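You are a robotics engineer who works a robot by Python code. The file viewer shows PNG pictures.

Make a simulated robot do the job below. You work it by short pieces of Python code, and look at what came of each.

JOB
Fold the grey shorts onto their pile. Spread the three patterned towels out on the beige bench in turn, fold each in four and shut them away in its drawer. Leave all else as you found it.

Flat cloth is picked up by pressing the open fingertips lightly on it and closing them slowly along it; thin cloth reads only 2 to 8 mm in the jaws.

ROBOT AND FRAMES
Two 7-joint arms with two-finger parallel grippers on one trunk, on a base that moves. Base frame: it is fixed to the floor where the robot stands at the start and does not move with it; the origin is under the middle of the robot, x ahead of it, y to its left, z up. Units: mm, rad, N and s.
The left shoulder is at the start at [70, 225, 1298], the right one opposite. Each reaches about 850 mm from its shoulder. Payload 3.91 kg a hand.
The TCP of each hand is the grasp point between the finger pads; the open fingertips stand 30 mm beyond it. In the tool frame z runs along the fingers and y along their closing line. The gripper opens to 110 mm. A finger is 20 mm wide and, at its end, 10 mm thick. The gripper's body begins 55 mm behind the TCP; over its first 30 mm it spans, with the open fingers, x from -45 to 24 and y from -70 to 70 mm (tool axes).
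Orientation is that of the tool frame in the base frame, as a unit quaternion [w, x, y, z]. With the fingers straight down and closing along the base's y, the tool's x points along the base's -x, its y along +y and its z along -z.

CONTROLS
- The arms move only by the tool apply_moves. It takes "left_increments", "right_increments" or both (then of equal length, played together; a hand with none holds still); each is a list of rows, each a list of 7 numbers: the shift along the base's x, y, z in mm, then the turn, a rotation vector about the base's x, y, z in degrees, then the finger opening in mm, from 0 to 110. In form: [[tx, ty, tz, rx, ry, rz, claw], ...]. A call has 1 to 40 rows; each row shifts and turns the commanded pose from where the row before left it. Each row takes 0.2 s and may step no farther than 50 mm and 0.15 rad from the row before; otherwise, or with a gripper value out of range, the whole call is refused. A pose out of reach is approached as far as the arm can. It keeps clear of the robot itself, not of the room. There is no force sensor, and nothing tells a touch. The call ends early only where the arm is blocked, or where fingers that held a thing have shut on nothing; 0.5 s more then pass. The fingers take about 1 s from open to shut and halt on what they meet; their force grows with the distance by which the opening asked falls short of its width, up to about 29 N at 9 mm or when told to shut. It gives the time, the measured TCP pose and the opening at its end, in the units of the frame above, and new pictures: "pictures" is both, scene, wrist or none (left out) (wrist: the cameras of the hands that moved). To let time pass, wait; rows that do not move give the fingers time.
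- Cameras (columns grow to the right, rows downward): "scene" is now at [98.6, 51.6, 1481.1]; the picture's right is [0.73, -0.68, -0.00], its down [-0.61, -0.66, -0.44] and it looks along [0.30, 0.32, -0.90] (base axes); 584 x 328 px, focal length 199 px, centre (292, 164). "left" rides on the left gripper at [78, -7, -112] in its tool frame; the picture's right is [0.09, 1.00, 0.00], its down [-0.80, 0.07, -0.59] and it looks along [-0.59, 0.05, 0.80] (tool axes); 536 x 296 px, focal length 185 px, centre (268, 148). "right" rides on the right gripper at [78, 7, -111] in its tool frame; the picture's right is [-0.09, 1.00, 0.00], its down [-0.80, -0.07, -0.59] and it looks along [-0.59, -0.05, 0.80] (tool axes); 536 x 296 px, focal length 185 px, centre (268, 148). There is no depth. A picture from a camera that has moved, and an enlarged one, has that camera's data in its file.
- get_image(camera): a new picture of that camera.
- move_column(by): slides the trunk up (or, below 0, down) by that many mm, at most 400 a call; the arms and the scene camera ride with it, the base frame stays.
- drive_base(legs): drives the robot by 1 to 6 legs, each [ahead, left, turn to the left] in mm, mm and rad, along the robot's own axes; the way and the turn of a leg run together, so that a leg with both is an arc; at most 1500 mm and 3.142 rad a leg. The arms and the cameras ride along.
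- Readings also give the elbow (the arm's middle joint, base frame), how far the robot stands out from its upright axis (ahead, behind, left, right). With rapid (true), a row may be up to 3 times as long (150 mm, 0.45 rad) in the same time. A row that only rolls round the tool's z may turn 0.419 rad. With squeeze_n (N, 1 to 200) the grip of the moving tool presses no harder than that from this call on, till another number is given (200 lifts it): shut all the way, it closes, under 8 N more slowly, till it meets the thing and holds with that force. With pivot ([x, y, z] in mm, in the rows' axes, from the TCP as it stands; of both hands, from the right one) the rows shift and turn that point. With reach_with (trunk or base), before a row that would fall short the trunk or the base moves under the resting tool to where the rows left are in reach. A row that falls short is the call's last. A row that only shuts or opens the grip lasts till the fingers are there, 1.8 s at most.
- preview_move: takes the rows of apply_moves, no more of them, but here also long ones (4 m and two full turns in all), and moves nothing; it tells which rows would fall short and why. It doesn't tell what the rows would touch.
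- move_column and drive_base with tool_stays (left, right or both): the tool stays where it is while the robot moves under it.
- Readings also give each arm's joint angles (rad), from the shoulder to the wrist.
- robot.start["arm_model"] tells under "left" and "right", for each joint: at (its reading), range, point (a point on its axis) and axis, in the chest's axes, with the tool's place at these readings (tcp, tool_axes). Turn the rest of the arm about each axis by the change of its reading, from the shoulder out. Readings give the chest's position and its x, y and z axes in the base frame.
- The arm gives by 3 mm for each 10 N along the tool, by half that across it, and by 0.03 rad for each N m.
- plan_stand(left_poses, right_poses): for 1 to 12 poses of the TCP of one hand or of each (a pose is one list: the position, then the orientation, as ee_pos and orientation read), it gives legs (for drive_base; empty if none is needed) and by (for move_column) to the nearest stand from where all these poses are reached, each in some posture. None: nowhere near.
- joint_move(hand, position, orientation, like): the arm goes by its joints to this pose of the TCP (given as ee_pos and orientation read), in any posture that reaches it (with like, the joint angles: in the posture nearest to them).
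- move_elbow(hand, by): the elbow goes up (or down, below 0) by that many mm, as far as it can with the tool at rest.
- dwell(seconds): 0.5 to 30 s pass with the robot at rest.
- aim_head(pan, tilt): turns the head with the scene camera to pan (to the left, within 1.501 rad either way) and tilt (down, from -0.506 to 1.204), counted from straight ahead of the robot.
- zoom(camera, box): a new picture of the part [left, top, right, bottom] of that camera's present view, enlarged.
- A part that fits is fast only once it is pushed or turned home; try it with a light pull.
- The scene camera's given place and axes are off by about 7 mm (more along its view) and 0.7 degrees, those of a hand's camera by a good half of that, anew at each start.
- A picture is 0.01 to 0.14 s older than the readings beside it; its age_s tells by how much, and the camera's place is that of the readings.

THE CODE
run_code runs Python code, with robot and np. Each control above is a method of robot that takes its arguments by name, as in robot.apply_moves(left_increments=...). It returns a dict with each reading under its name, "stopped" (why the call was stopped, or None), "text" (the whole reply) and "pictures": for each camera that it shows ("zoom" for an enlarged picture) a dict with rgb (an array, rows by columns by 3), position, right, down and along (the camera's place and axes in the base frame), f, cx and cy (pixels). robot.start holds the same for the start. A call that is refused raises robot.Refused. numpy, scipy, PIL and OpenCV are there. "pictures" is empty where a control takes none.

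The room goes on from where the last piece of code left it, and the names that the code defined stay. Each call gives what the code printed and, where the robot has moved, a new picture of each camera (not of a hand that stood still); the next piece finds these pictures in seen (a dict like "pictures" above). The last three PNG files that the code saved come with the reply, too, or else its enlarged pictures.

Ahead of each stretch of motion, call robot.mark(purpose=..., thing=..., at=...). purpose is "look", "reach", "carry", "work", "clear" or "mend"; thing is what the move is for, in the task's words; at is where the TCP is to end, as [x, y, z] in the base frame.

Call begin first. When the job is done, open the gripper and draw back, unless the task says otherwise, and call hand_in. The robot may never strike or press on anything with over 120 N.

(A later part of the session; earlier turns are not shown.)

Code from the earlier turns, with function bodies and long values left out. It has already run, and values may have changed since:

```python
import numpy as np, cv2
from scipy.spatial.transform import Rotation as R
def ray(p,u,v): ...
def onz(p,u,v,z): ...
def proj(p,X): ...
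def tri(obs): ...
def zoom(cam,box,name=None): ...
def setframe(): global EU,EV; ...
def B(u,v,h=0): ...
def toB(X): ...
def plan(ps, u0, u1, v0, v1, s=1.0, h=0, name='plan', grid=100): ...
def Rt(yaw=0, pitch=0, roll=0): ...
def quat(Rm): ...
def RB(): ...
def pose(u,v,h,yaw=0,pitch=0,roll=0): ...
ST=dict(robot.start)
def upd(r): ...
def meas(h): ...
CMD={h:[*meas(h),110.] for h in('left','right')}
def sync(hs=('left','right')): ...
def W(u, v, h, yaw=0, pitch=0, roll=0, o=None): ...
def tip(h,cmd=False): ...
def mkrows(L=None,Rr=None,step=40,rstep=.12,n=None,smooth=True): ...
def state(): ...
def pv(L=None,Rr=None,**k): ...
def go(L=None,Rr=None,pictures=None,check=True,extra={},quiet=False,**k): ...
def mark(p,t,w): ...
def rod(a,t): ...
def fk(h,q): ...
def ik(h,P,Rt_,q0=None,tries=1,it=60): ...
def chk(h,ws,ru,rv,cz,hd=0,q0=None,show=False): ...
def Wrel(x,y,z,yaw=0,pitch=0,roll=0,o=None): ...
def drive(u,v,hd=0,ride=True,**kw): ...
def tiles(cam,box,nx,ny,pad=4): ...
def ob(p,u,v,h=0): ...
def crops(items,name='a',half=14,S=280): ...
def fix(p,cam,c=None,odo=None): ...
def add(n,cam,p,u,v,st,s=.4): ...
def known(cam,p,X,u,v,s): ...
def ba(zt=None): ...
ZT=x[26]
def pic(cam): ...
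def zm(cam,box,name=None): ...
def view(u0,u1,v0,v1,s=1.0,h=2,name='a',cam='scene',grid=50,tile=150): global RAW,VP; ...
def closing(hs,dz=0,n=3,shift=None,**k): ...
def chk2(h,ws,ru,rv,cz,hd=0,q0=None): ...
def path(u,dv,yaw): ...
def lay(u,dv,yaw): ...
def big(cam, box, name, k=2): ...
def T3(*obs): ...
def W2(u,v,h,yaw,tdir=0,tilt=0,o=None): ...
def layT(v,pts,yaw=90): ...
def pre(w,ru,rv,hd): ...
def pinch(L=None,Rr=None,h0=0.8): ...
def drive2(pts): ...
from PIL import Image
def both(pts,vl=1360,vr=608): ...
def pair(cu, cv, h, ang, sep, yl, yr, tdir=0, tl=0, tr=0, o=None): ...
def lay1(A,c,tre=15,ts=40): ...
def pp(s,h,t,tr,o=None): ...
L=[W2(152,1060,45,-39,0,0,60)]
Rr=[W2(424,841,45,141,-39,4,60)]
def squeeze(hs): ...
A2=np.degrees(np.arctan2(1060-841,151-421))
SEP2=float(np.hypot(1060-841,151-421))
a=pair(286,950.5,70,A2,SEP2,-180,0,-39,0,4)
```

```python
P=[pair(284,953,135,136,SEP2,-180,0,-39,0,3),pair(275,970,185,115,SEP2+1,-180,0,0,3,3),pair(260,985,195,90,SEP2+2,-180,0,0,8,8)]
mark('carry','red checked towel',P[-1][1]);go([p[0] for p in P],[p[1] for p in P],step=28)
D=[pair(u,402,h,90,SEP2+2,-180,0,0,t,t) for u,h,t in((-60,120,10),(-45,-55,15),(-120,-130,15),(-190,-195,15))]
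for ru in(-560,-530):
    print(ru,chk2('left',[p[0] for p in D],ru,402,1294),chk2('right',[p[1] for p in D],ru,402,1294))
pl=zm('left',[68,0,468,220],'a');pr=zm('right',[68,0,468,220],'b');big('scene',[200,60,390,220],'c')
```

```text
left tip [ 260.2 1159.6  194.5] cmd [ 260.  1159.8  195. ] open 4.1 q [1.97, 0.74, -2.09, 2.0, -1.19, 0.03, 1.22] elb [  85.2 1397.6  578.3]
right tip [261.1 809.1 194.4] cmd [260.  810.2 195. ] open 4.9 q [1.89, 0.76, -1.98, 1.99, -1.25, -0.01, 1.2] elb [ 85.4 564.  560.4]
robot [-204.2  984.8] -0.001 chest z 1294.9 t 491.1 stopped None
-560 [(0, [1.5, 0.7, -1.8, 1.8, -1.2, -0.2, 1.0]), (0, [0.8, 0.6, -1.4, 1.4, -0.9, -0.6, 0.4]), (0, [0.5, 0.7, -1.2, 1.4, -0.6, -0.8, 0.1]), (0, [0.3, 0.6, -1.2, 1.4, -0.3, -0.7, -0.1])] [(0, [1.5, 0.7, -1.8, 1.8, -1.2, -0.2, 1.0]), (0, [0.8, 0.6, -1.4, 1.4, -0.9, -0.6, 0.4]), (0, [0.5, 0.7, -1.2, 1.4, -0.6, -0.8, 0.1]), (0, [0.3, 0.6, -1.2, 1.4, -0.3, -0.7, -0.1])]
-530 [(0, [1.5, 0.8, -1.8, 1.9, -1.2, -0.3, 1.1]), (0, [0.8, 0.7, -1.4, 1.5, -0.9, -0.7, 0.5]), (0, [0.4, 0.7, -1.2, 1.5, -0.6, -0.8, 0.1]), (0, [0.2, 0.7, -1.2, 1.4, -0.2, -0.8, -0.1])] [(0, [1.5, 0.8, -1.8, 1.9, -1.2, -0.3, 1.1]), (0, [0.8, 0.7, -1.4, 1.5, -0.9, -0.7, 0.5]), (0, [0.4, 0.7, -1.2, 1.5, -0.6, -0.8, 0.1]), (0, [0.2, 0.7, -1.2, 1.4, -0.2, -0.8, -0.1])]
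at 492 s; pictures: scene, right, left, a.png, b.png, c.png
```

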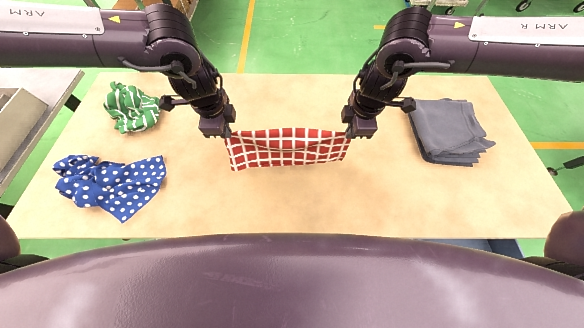

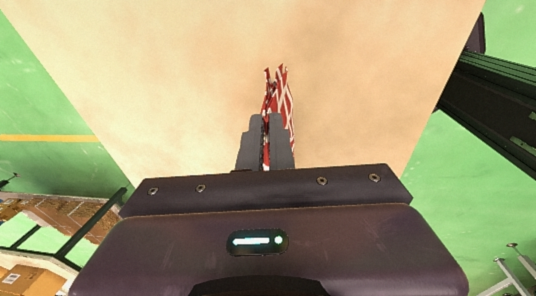

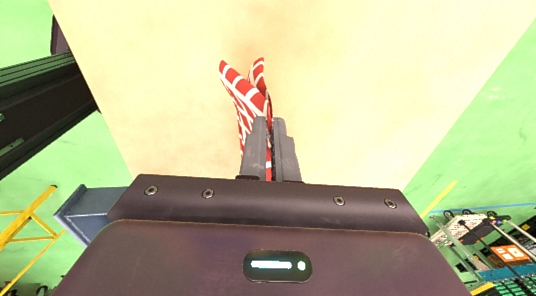

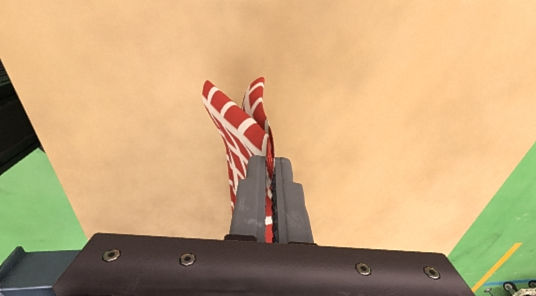

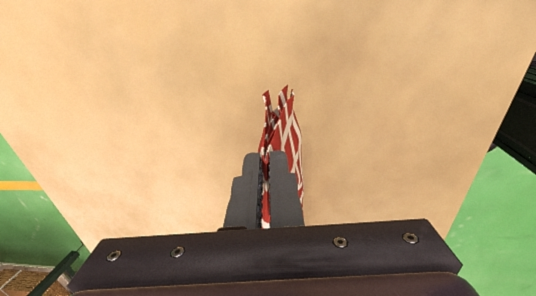

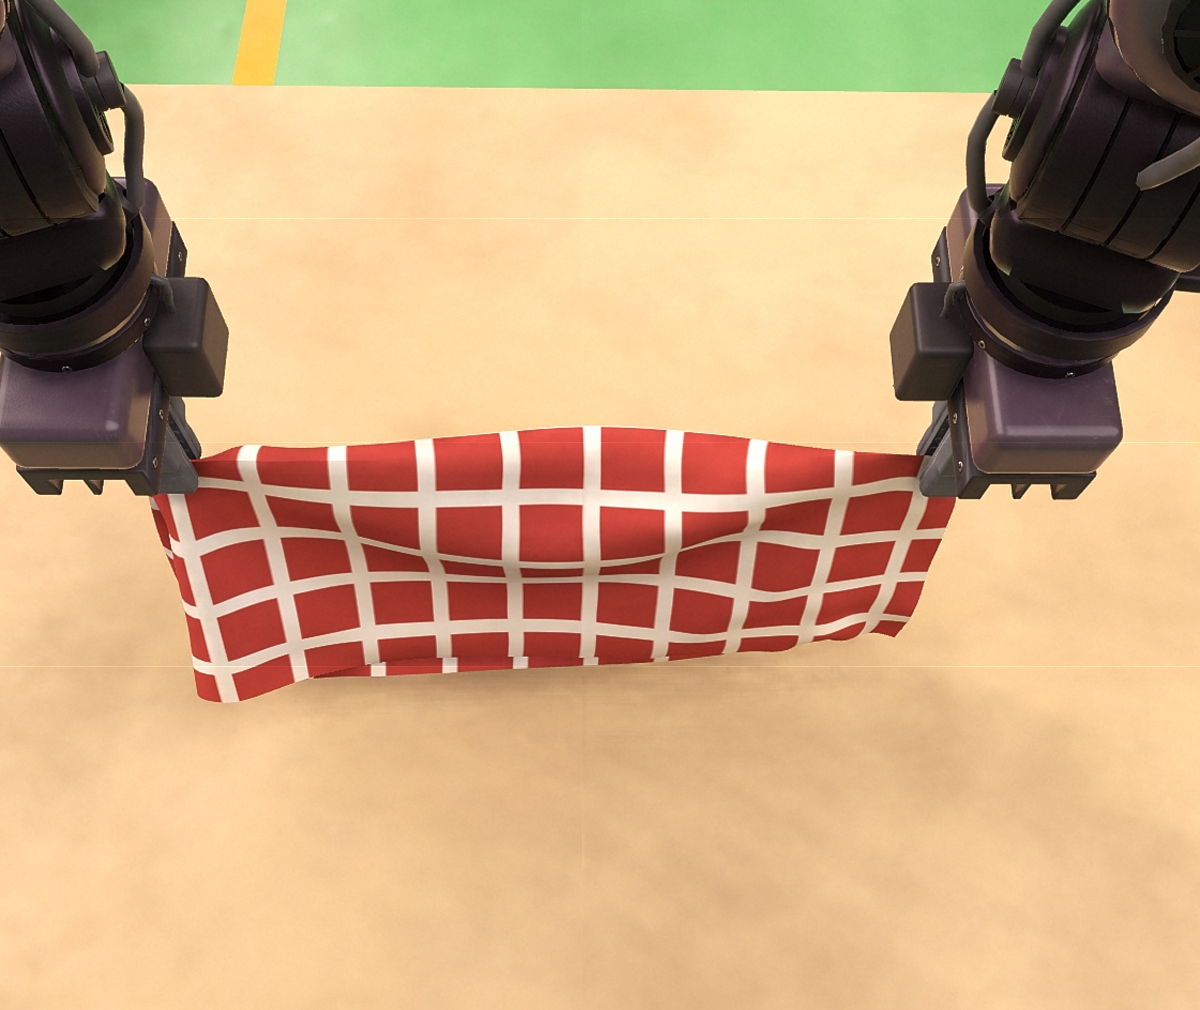

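```python
mark('carry','red checked towel',W(-86,228,195,90,8));drive(-550,402,0)
big('scene',[170,90,420,260],'c')
```

```text
left tip [-84.  588.8 194.2] cmd [-84.  588.8 194.2] open 4.1 q [1.97, 0.74, -2.09, 2.0, -1.19, 0.04, 1.22] elb [-262.2  823.5  578.4]
right tip [-79.5 238.7 193.3] cmd [-79.5 238.7 193.3] open 4.9 q [1.89, 0.76, -1.99, 1.98, -1.25, -0.01, 1.19] elb [-253.7   -8.6  560.4]
robot [-547.9  407. ] 0.005 chest z 1294.9 t 496.2 stopped None
at 498 s; pictures: scene, right, left, c.png
```

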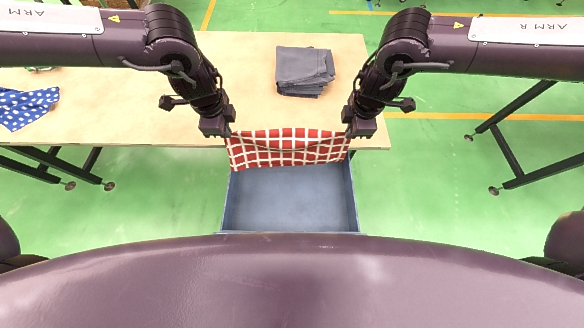

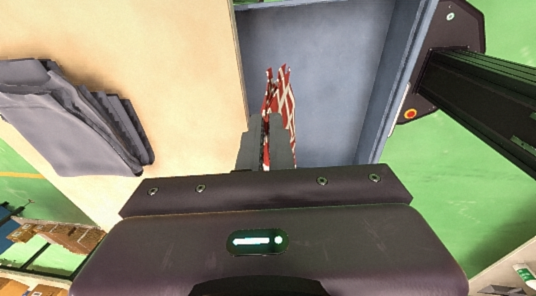

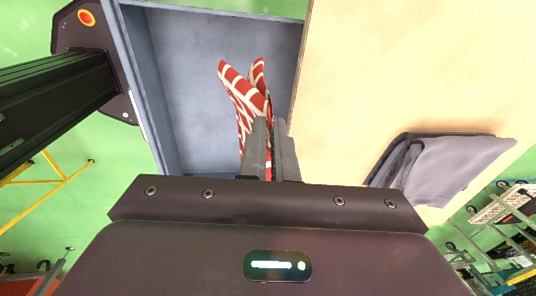

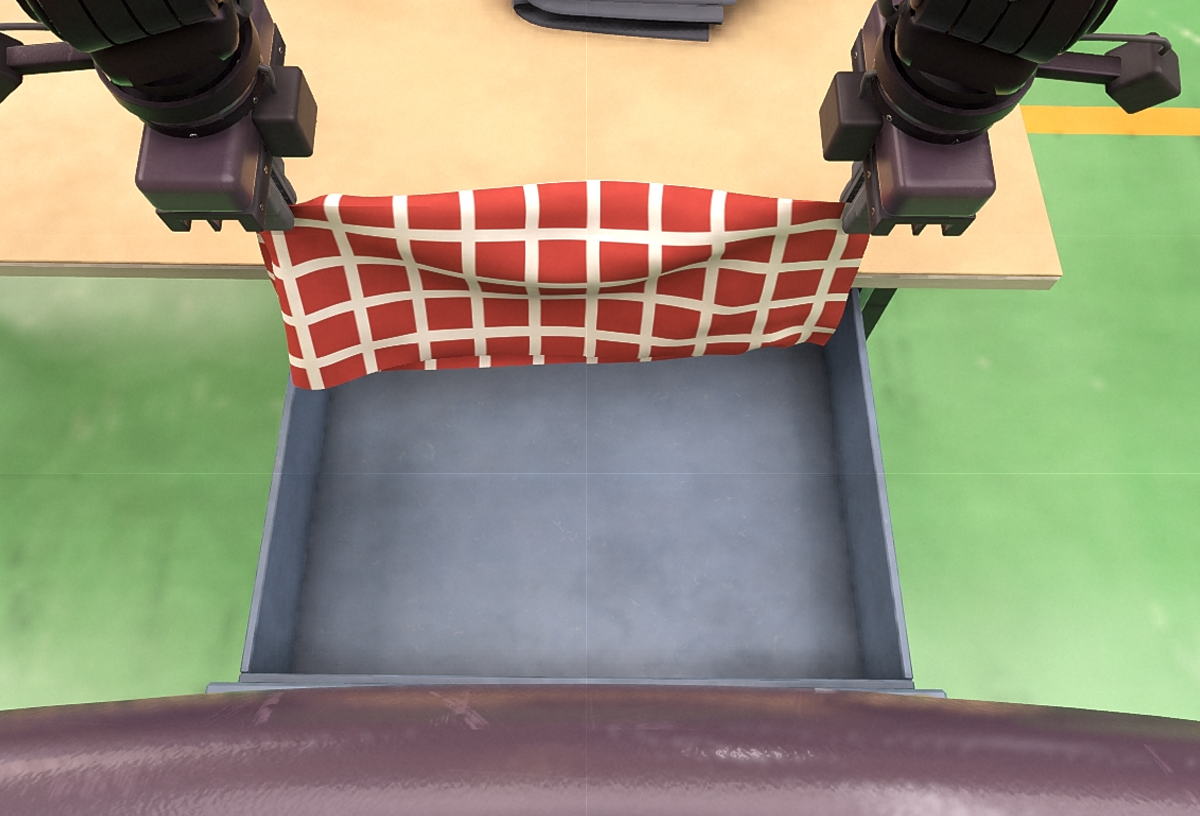

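```python
p=big('scene',[170,90,420,260],'c')
for n,x,y,h in(('wallL',251,670,-93),('wallR',904,678,-93),('wallLf',295,390,-93),('wallRf',860,320,-93),('floorL',296,668,-205),('floorR',866,672,-205),('edge',1060,274,1),('edgeL',100,262,1)):
    print(n,np.round(toB(onz(p,x,y,ZT+h))))
pl=pic('left');pr=pic('right')
print(T3((p,200*0+330,392),(pl,222,61)) if 0 else '')
print(np.round(toB(tri([(p,300,388),(pl,222,61)]))) if 0 else T3((p,300,388),(pl,222,61)))
print(T3((p,822,345),(pr,283,66)))
D=[pair(u,402,h,90,SEP2+2,-180,0,0,t,t) for u,h,t in((-60,80,18),(-32,-30,28),(-55,-72,27),(-115,-125,22),(-170,-175,16))]
pv([a[0] for a in D],[a[1] for a in D])
```

```text
wallL [-309.  655.  -93.]
wallR [-310.  150.  -93.]
wallLf [-72. 656. -93.]
wallRf [  6. 146. -93.]
floorL [-291.  652. -205.]
floorR [-289.  147. -205.]
edge [-0.  5.  1.]
edgeL [ -0. 803.   1.]

(array([-131.,  607.,   43.]), array([0.9, 0.9]))
(array([-87., 223.,  39.]), array([2.7, 2.7]))
12 rows: every row is in reach
at 498 s; pictures: scene, c.png
```

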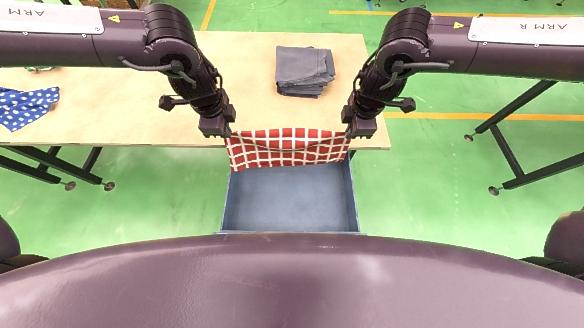

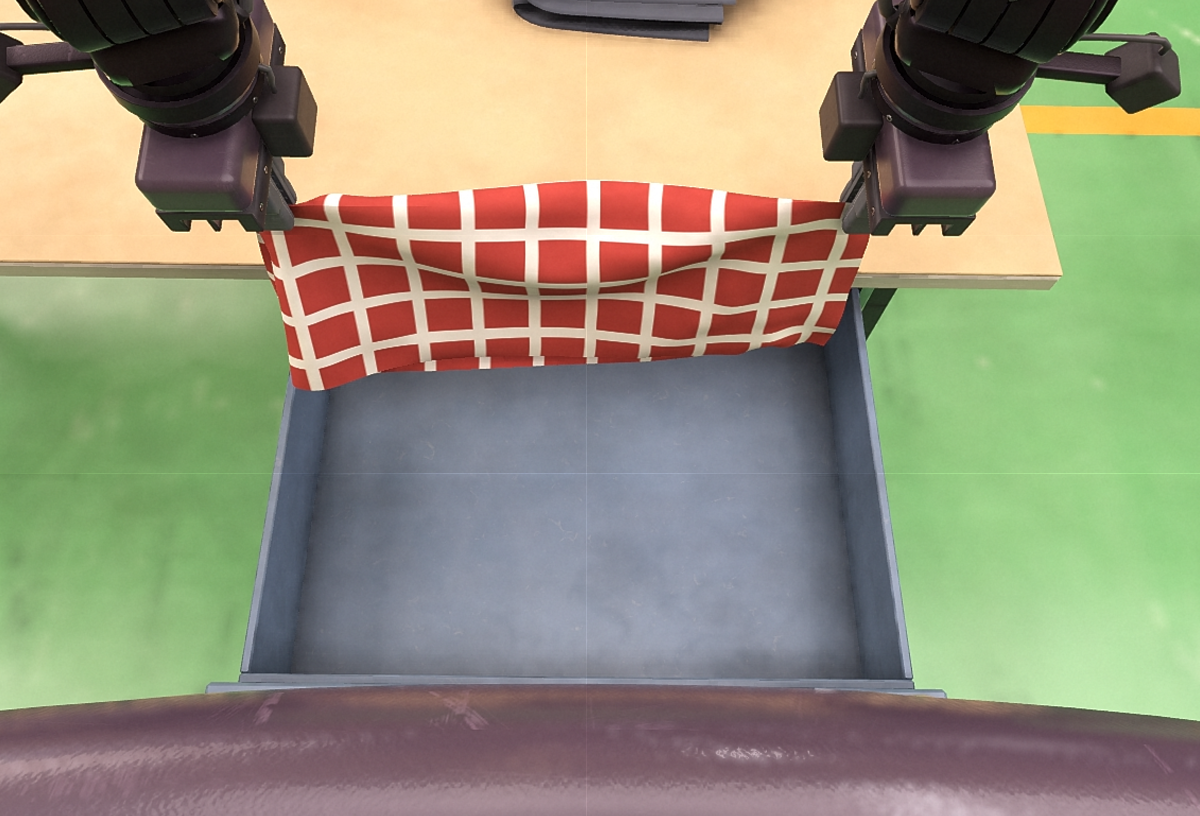

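```python
def dp(u,h,t,o=None,sep=None): return pair(u,403,h,90,sep or SEP2+2,-180,0,0,t,t,o)
D=[dp(-58,90,18),dp(-24,-5,30),dp(-22,-36,32),dp(-62,-64,32),dp(-118,-108,26),dp(-160,-152,19)]
mark('carry','red checked towel',dp(-185,-192,14)[1]);go([a[0] for a in D],[a[1] for a in D],step=[38,36,20,25,28,25])
pl=zm('left',[68,0,468,220],'a');pr=zm('right',[68,0,468,220],'b');big('scene',[200,120,390,245],'c')
```

```text
left tip [-159.9  576.6 -151.7] cmd [-160.   577.8 -152. ] open 4.1 q [0.97, 0.59, -2.15, 1.52, -0.32, -0.68, 0.69] elb [-273.3  787.8  342.4]
right tip [-160.3  226.3 -151.6] cmd [-160.   228.2 -152. ] open 4.8 q [0.95, 0.65, -2.13, 1.53, -0.3, -0.67, 0.64] elb [-278.    15.8  343.4]
robot [-548.   406.8] 0.005 chest z 1294.8 t 502.3 stopped None
at 502 s; pictures: scene, right, left, a.png, b.png, c.png
```

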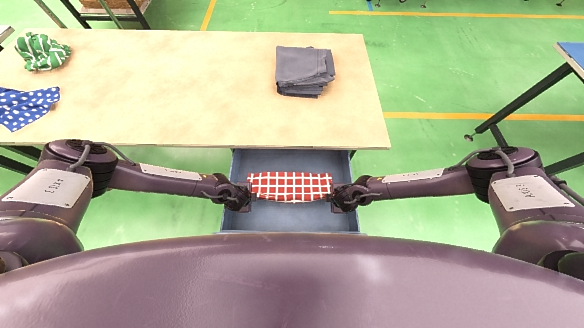

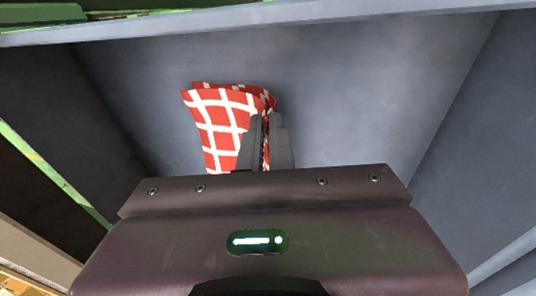

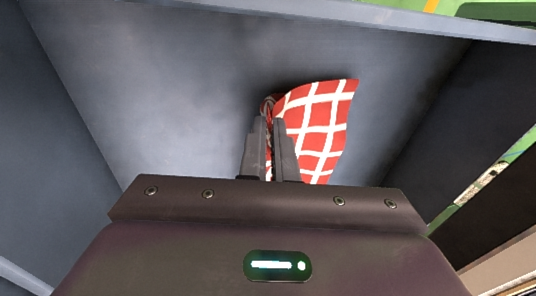

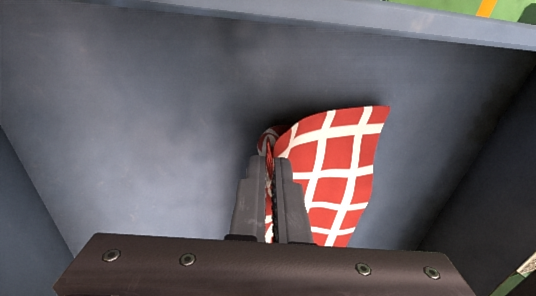

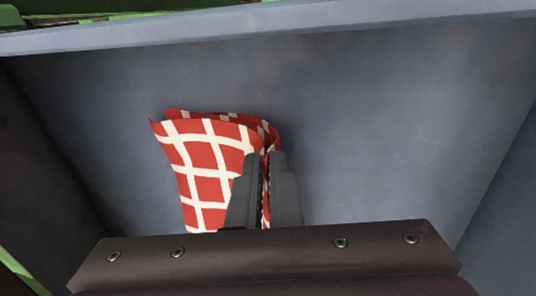

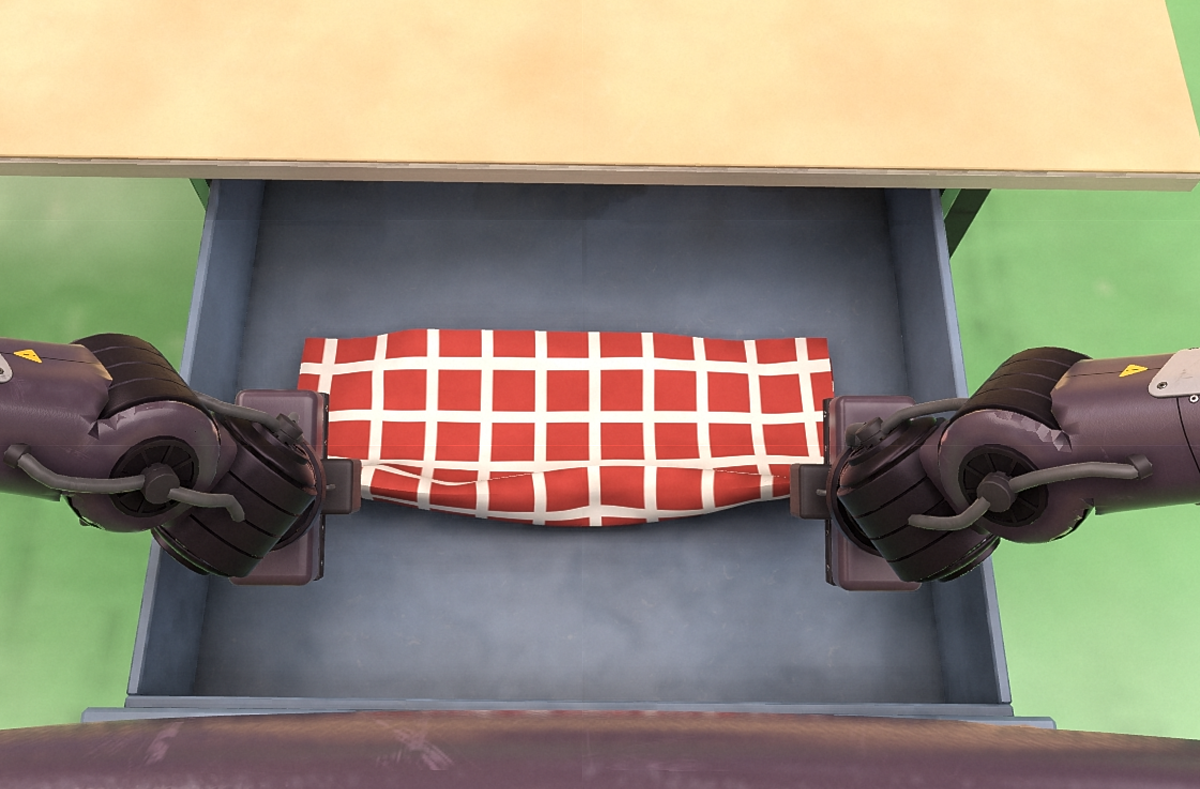

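```python
D=[dp(-184,-186,14)]
go([a[0] for a in D],[a[1] for a in D],step=14,quiet=True)
D=[dp(-186,-186,13,18),dp(-200,-178,6,28),dp(-204,-150,3,32),dp(-190,-40,3,36)]
mark('clear','red checked towel',D[-1][1]);go([a[0] for a in D],[a[1] for a in D],n=[3,2,2,3])
pl=zm('left',[128,20,428,185],'a');pr=zm('right',[128,20,428,185],'b');big('scene',[200,120,390,245],'c')
```

```text
left tip [-190.2  576.7  -39.8] cmd [-190.   577.8  -40. ] open 36.2 q [1.18, 0.74, -1.97, 1.83, -0.94, -0.48, 0.99] elb [-267.3  823.3  400.4]
right tip [-190.5  226.6  -40. ] cmd [-190.   228.2  -40. ] open 35.0 q [1.17, 0.79, -1.95, 1.84, -0.94, -0.48, 0.96] elb [-272.4  -17.6  402.4]
robot [-548.   406.8] 0.005 chest z 1294.7 t 506.6 stopped None
at 507 s; pictures: scene, right, left, a.png, b.png, c.png
```

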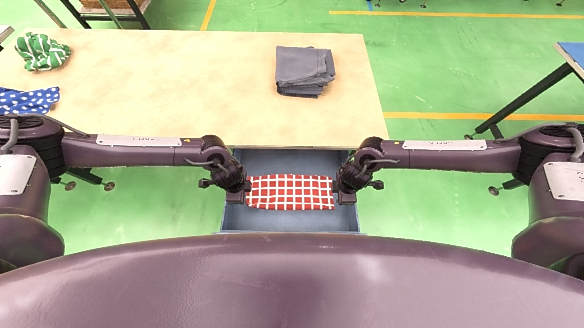

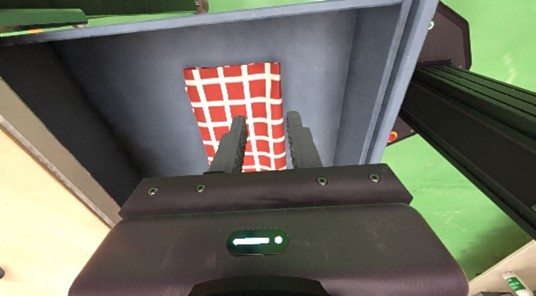

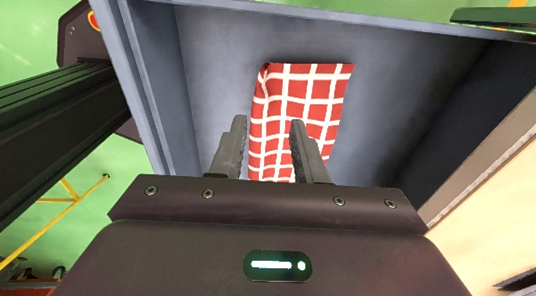

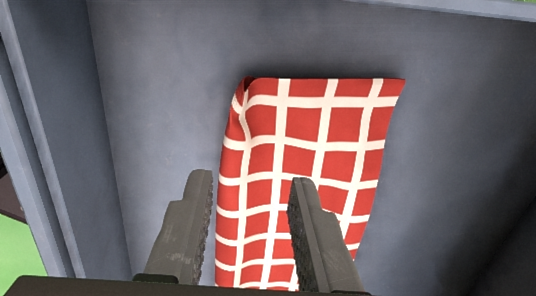

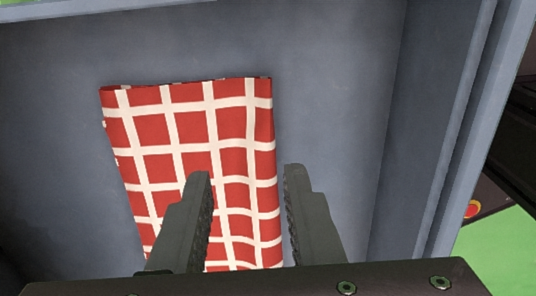

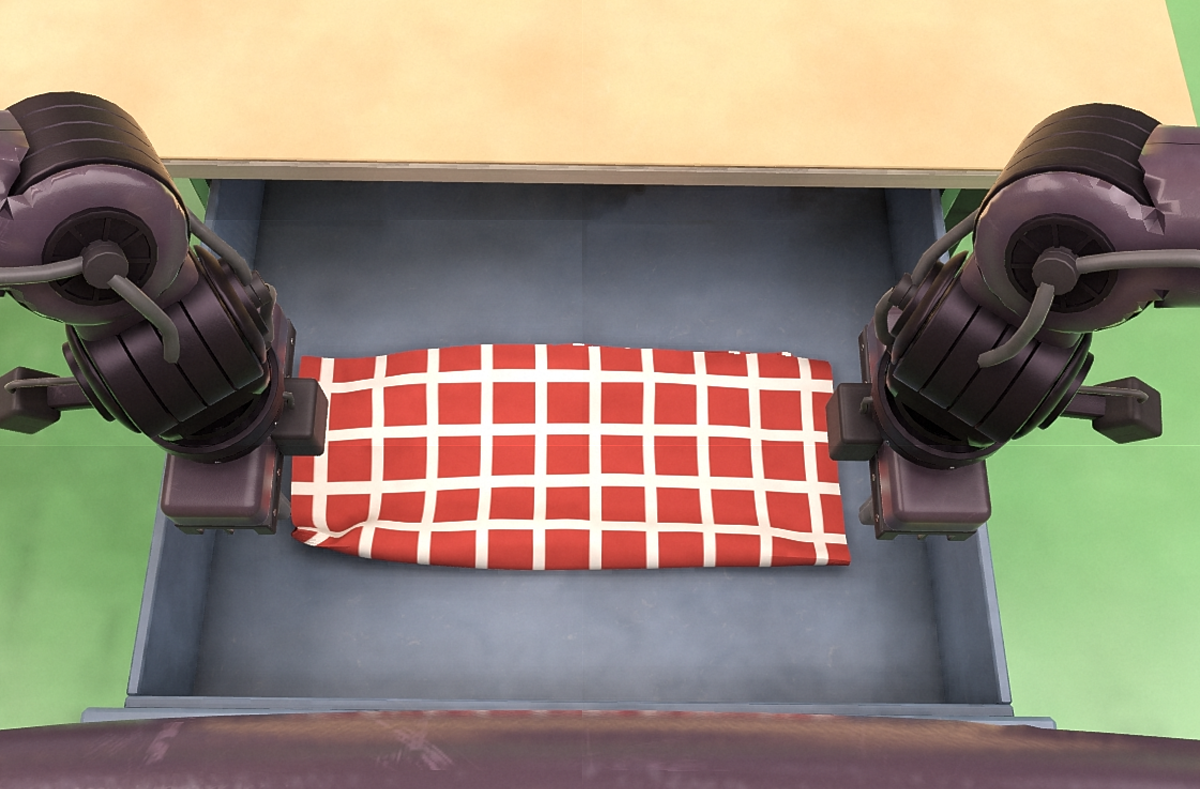

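```python
ps=big('scene',[200,120,390,245],'c');pl=zm('left',[128,20,428,185]);pr=zm('right',[128,20,428,185])
print('L corner fold',T3((ps,296,535),(pl,243,79)))
print('L far corner',T3((ps,304,356),(pl,405,80)))
print('R near corner',T3((ps,849,562),(pr,271,79)))
print('R far corner',T3((ps,828,361),(pr,100,89)))
print('R cross',T3((ps,818,538),(pr,251,102)),T3((ps,813,487),(pr,211,105)))
print('L cross',T3((ps,320,488),(pl,283,102)),T3((ps,377,486),(pl,281,143)))
PH1=big('scene',[0,20,100,140],'a')
```

```text
L corner fold (array([-188.,  596., -190.]), array([0.7, 0.7]))
L far corner (array([ -54.,  605., -187.]), array([0.6, 0.6]))
R near corner (array([-204.,  211., -189.]), array([0.1, 0.1]))
R far corner (array([ -48.,  210., -204.]), array([1.6, 1.6]))
R cross (array([-186.,  229., -196.]), array([0.1, 0.1])) (array([-149.,  230., -197.]), array([0.7, 0.7]))
L cross (array([-155.,  581., -185.]), array([1.7, 1.7])) (array([-150.,  543., -193.]), array([1.9, 1.9]))
at 507 s; pictures: c.png, a.png
```

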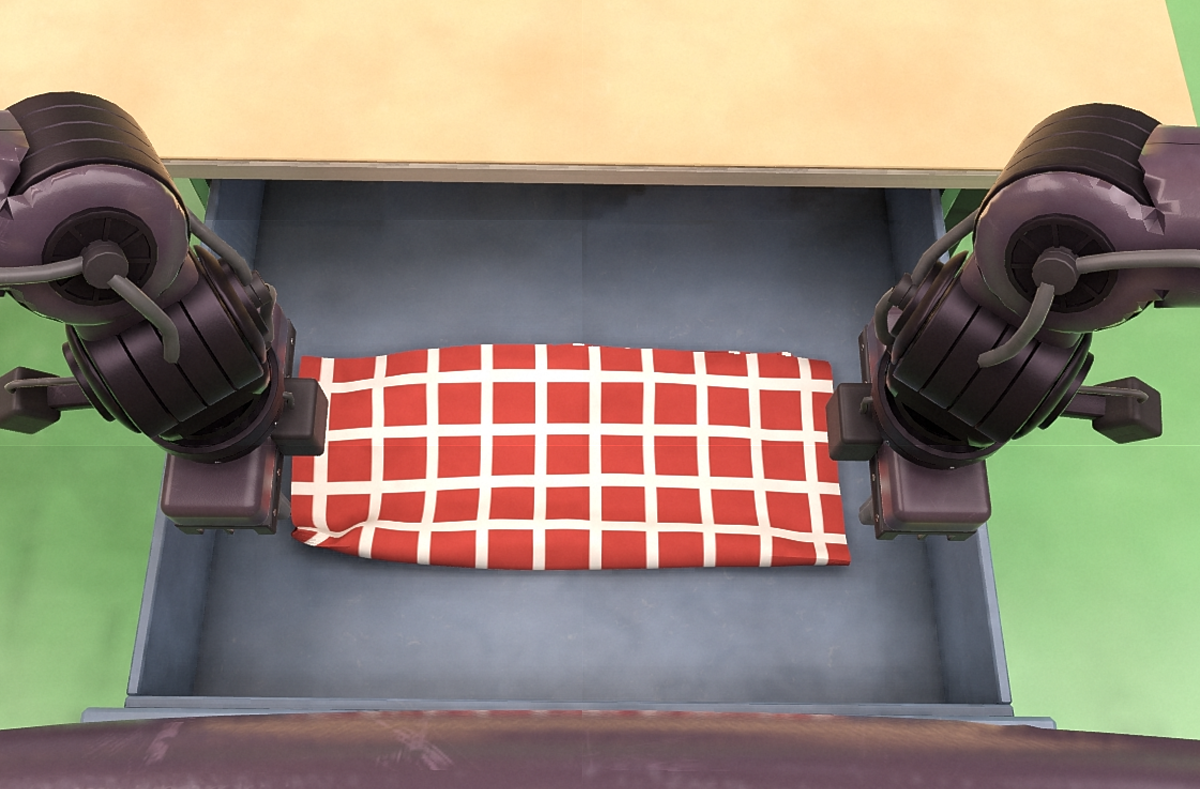

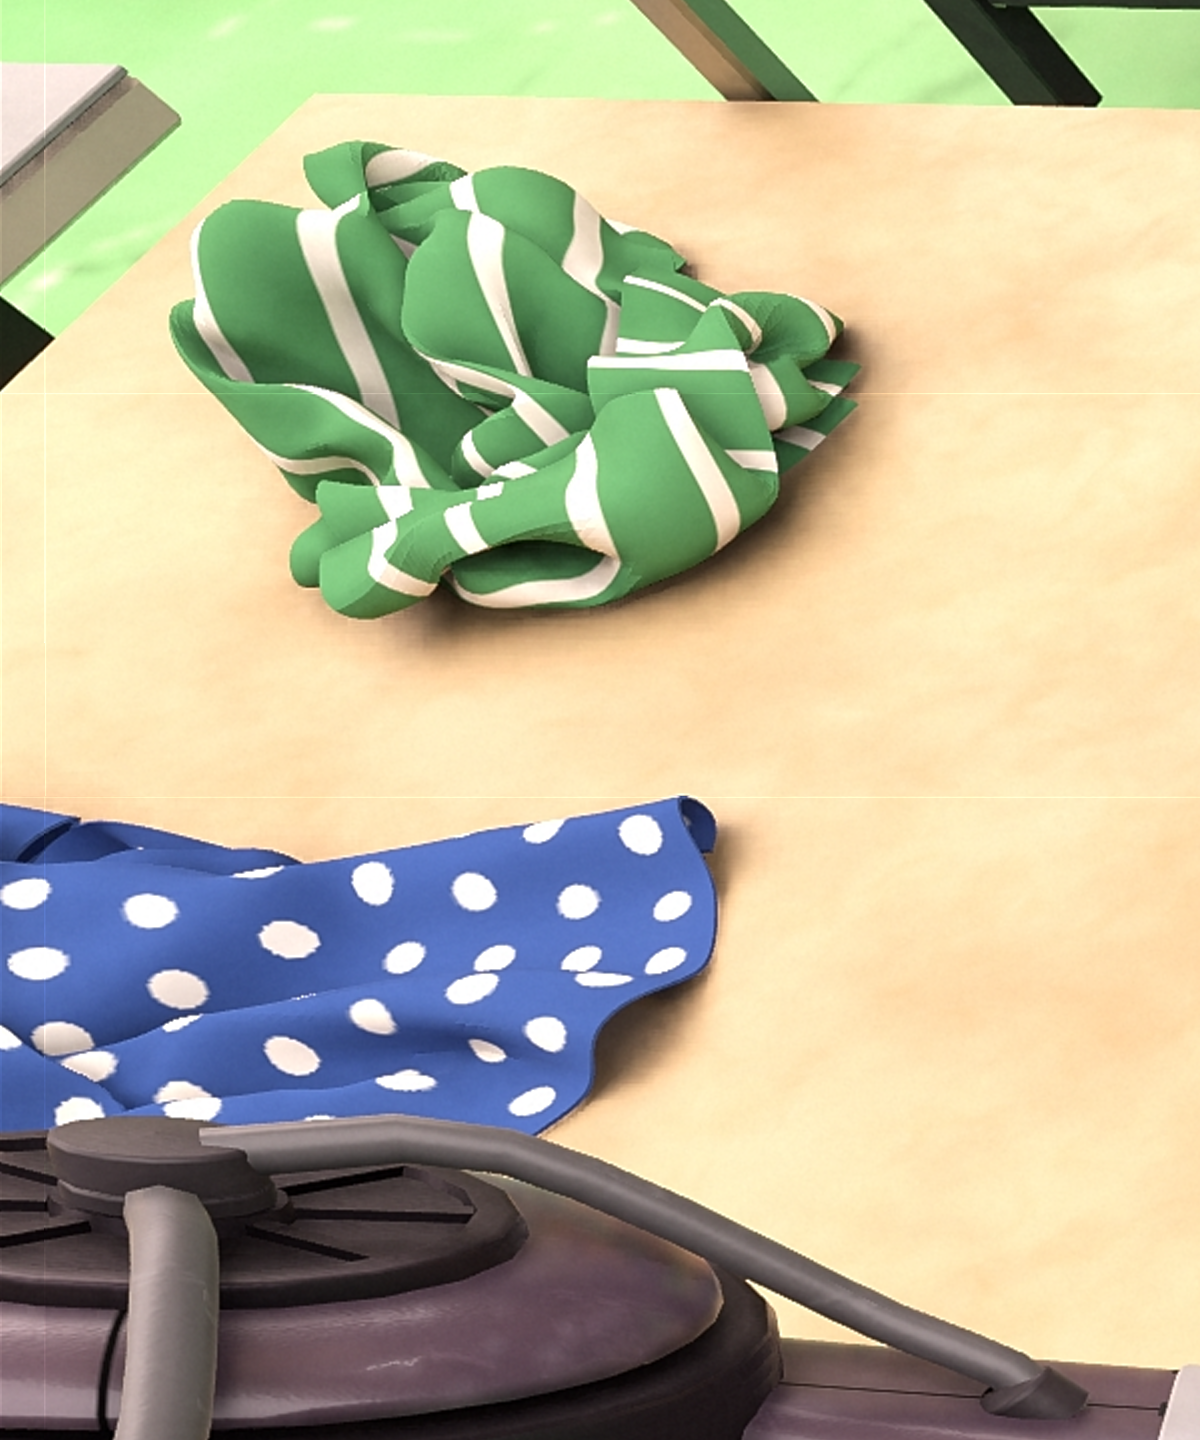

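```python
L=[W(-200,620,60,-90,3,0,36),W(-230,700,150,-100,3,0,36)];Rr=[W(-190,215,60,85,3,0,36),W(-175,180,140,65,3,0,36)]
mark('reach','blue dotted towel',W(60,1520,2,56));go(L,Rr,quiet=True)
drive2([(-400,850,0.12),(-290,1420,0.3)])
PB=big('scene',[150,60,400,230],'a')
```

```text
left tip [ -65.2 1765.   151. ] cmd [ -65.2 1765.   151. ] open 36.2 q [1.58, 1.42, -1.81, 2.37, -1.37, -0.21, 0.75] elb [-308.2 1932.6  493.4]
right tip [ 133.5 1281.3  140.2] cmd [ 133.5 1281.3  140.2] open 35.0 q [1.6, 1.08, -1.85, 2.21, -1.34, -0.19, 1.55] elb [  70.2 1002.6  497.4]
robot [-290.  1399.5] 0.297 chest z 1296.6 t 514.8 stopped None
at 515 s; pictures: scene, right, left, a.png
```

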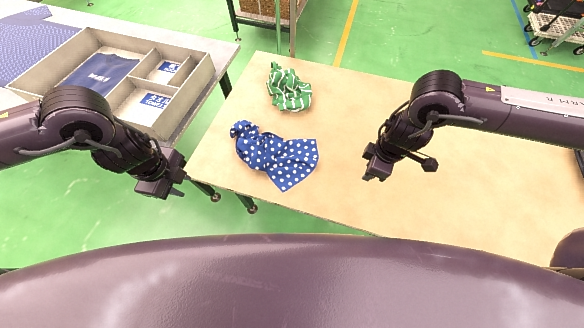

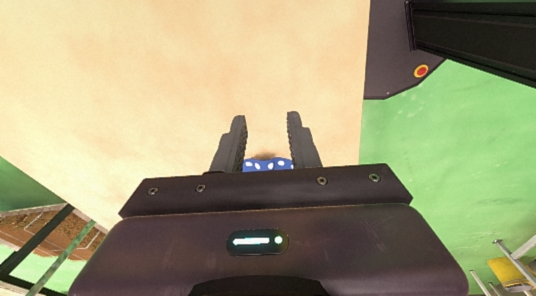

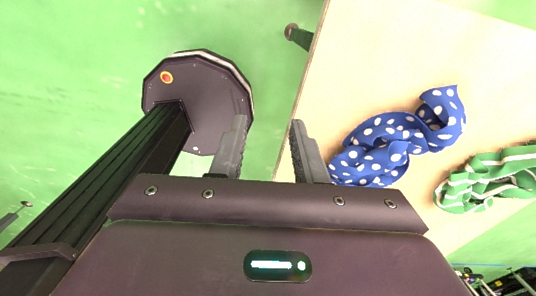

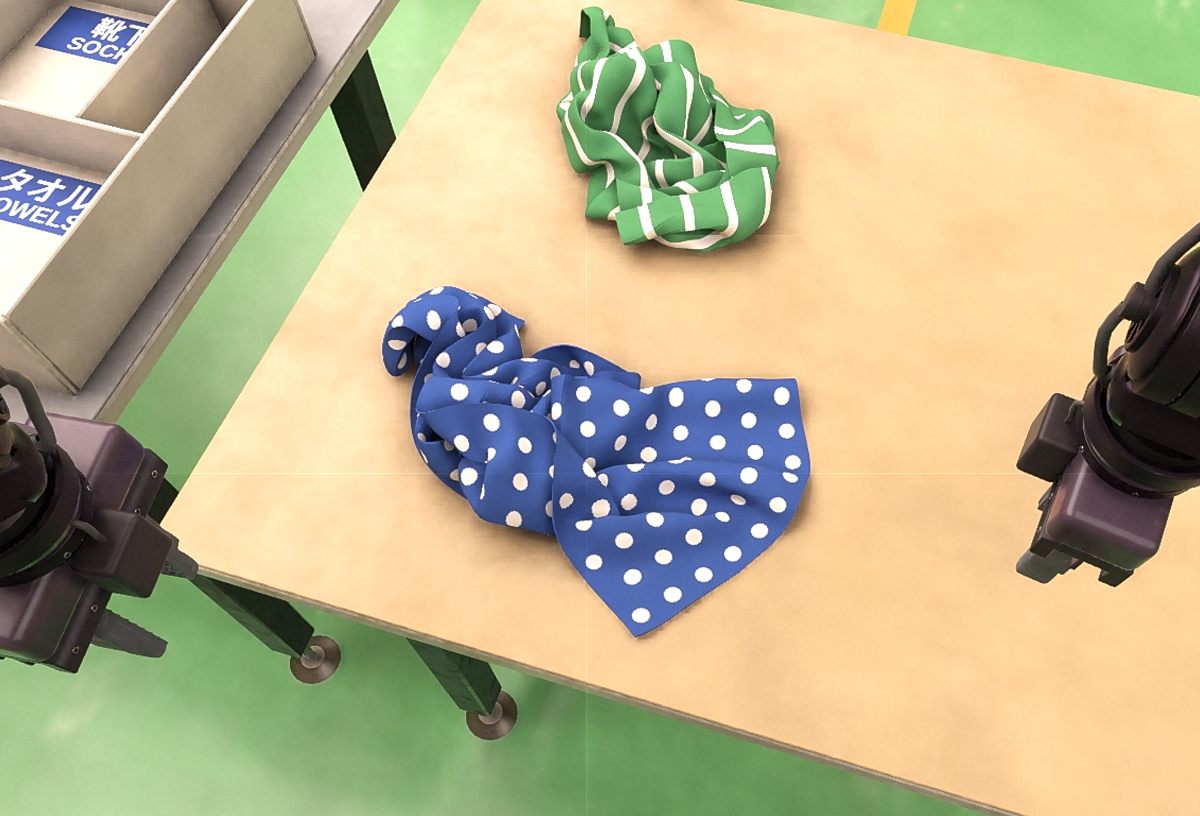

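```python
view(0,360,1380,1860,s=2.4,name='a',tile=98);PB=big('scene',[222,112,326,200],'b');PBL=big('left',[320,70,480,200],'c')
```

```text
at 515 s; pictures: a.png, b.png, c.png
```

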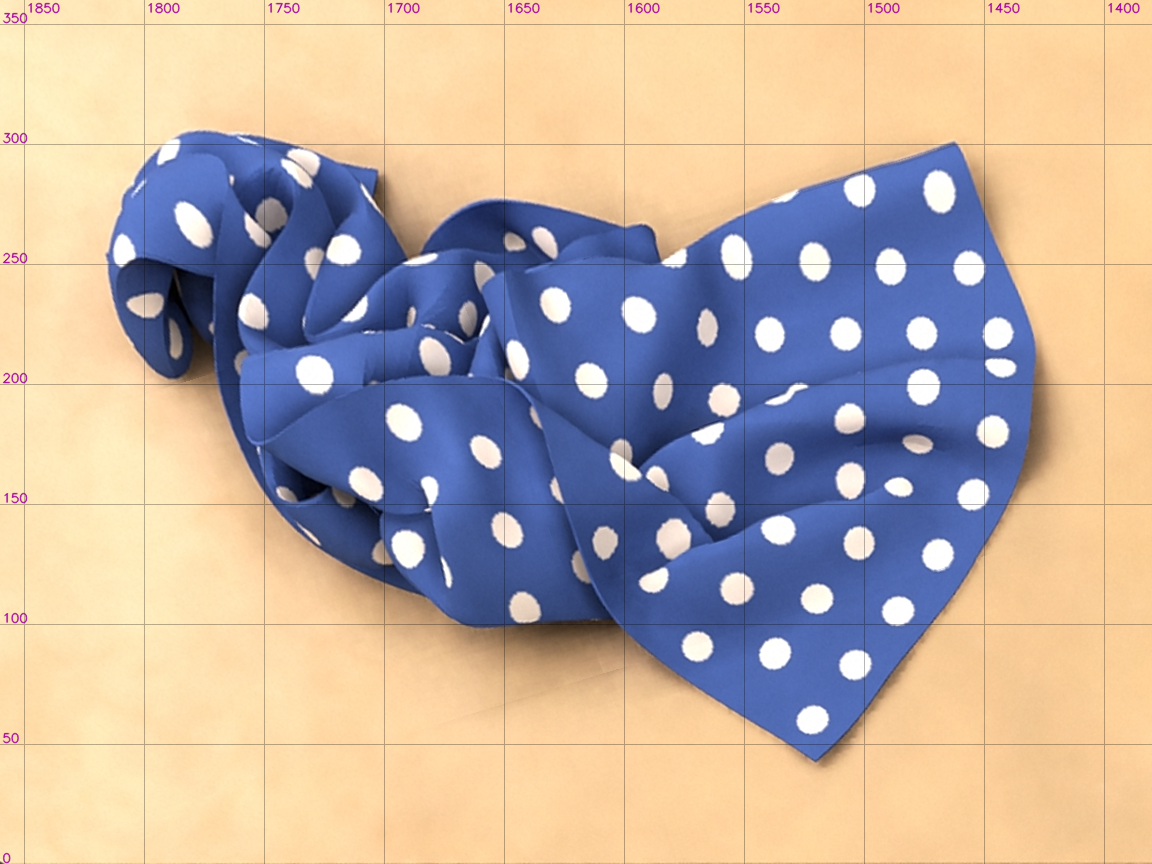

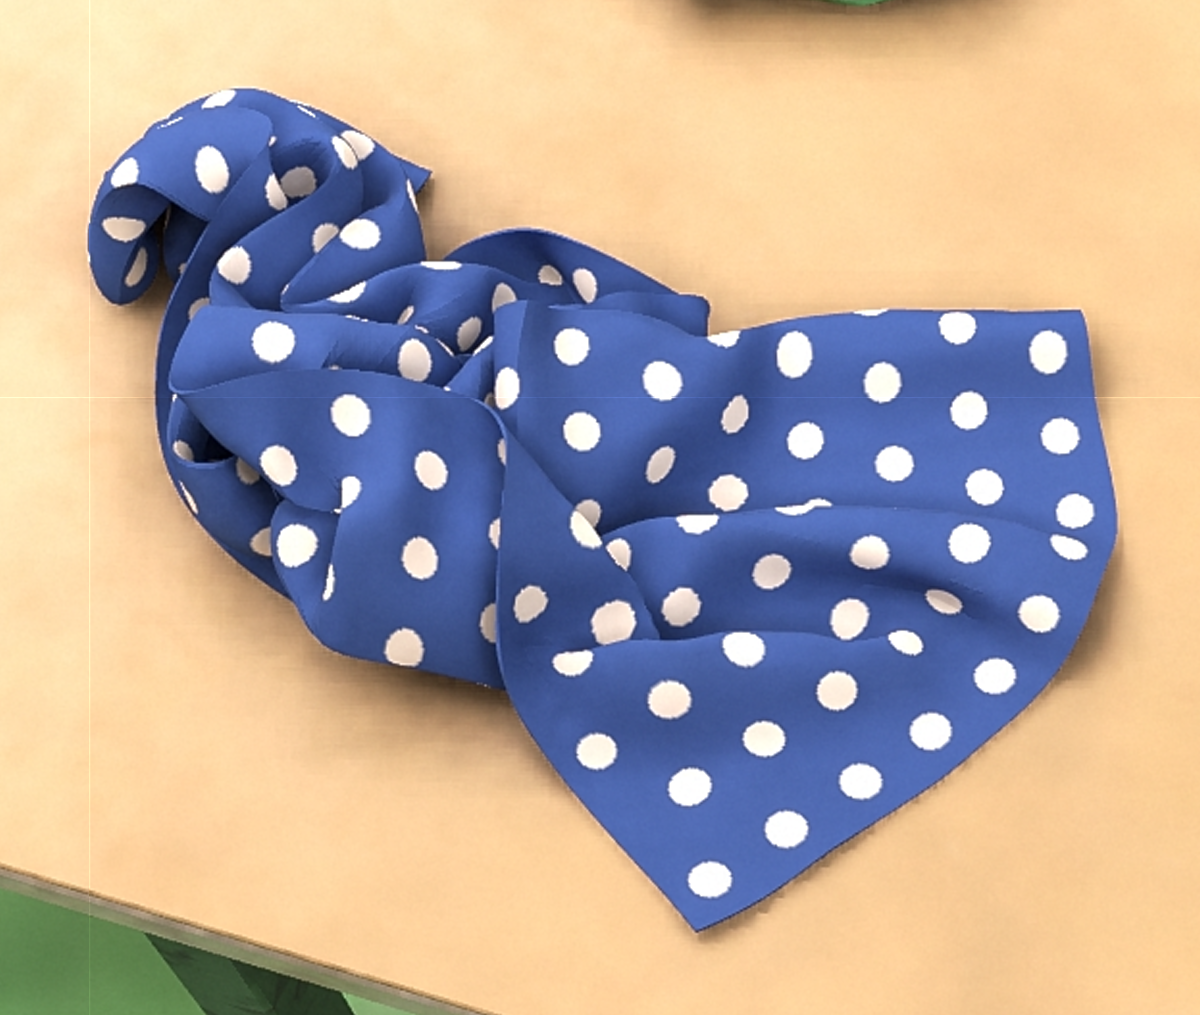

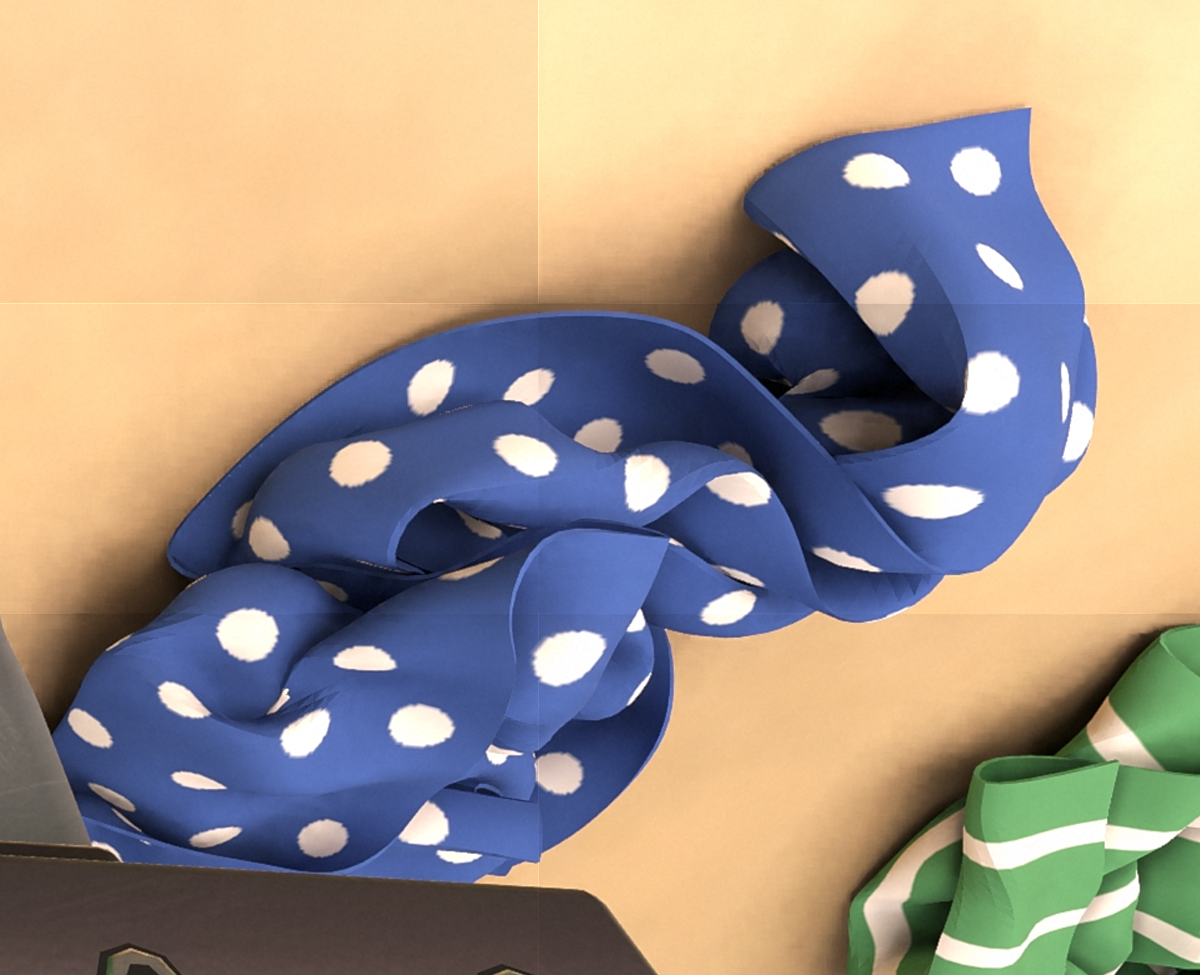

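```python
def WR(x,y,h,yaw=0,pitch=0,roll=0,o=None):
    # fingertip waypoint in the robot's present axes, h over the bench
    X,Y,a=ST['robot x, y, heading'];Rz=R.from_euler('z',a).as_matrix();Rm=Rz@Rt(yaw,pitch,roll)
    P=np.array([X,Y,0])+Rz@np.array([x,y,0]);P[2]=ZT+h
    return (P-30*Rm[:,2],Rm,o)
Rr=[W(85,1470,70,60,0,0,36),W(72,1520.5,30,57,0,0,36)]
up=[WR(400,10,90,45,4),WR(470,-10,330,65,30),WR(520,-50,600,85,58),WR(530,-80,790,90,75)]
pv(None,Rr+[W(72,1520.5,1,57,0,0,36)]+up)
mark('reach','blue dotted towel',W(72,1520.5,1,57));go(None,Rr,quiet=True)
p=zm('right',[148,20,388,152],'a')
print(np.round(toB(onz(p,268,148,ZT+3))))
```

```text
31 rows: every row is in reach
[  57. 1503.    3.]
at 518 s; pictures: scene, right, a.png
```

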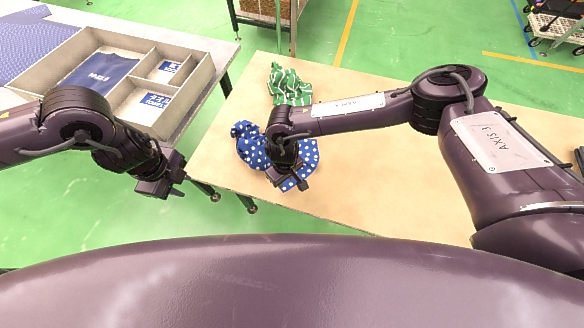

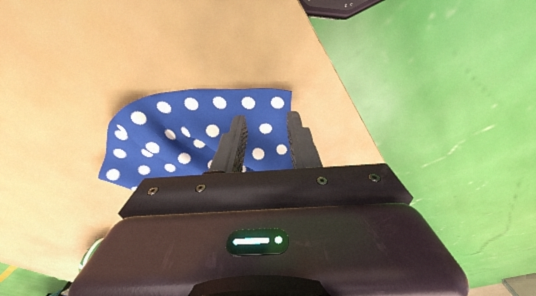

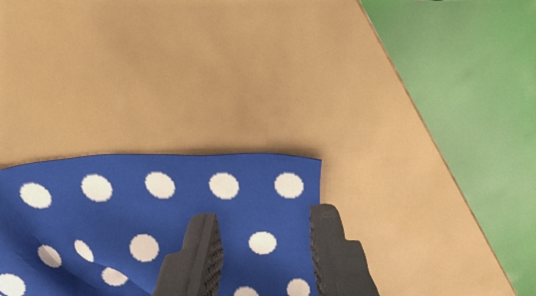

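```python
def showtips(p,u,v,yaw,o,h=3,name='a',k=2):
    im=cv2.resize(np.ascontiguousarray(p['rgb']),None,fx=k,fy=k,interpolation=cv2.INTER_CUBIC)
    c=np.array([-np.sin(np.radians(yaw)),np.cos(np.radians(yaw))]);w=np.array([c[1],-c[0]])
    for s in(-1,1):
        pts=[np.array([u,v])+s*c*a+w*b for a,b in((o/2,-10),(o/2+10,-10),(o/2+10,10),(o/2,10))]
        cv2.polylines(im,[np.array([np.array(proj(p,B(q[0],q[1],h)))*k for q in pts]).astype(np.int32)],True,(255,0,0),1)
    Image.fromarray(im).save(name+'.png')
print(T3((p,322,159),(PB,697,932)),T3((p,289,185),(PB,709,879)),T3((p,262,243),(PB,689,786)))
showtips(p,72,1520.5,57,36)
```

```text
(array([  42., 1520.,    4.]), array([0., 0.])) (array([  61., 1522.,    0.]), array([0.1, 0.1])) (array([  88., 1538.,    0.]), array([0., 0.]))
at 518 s; pictures: a.png
```

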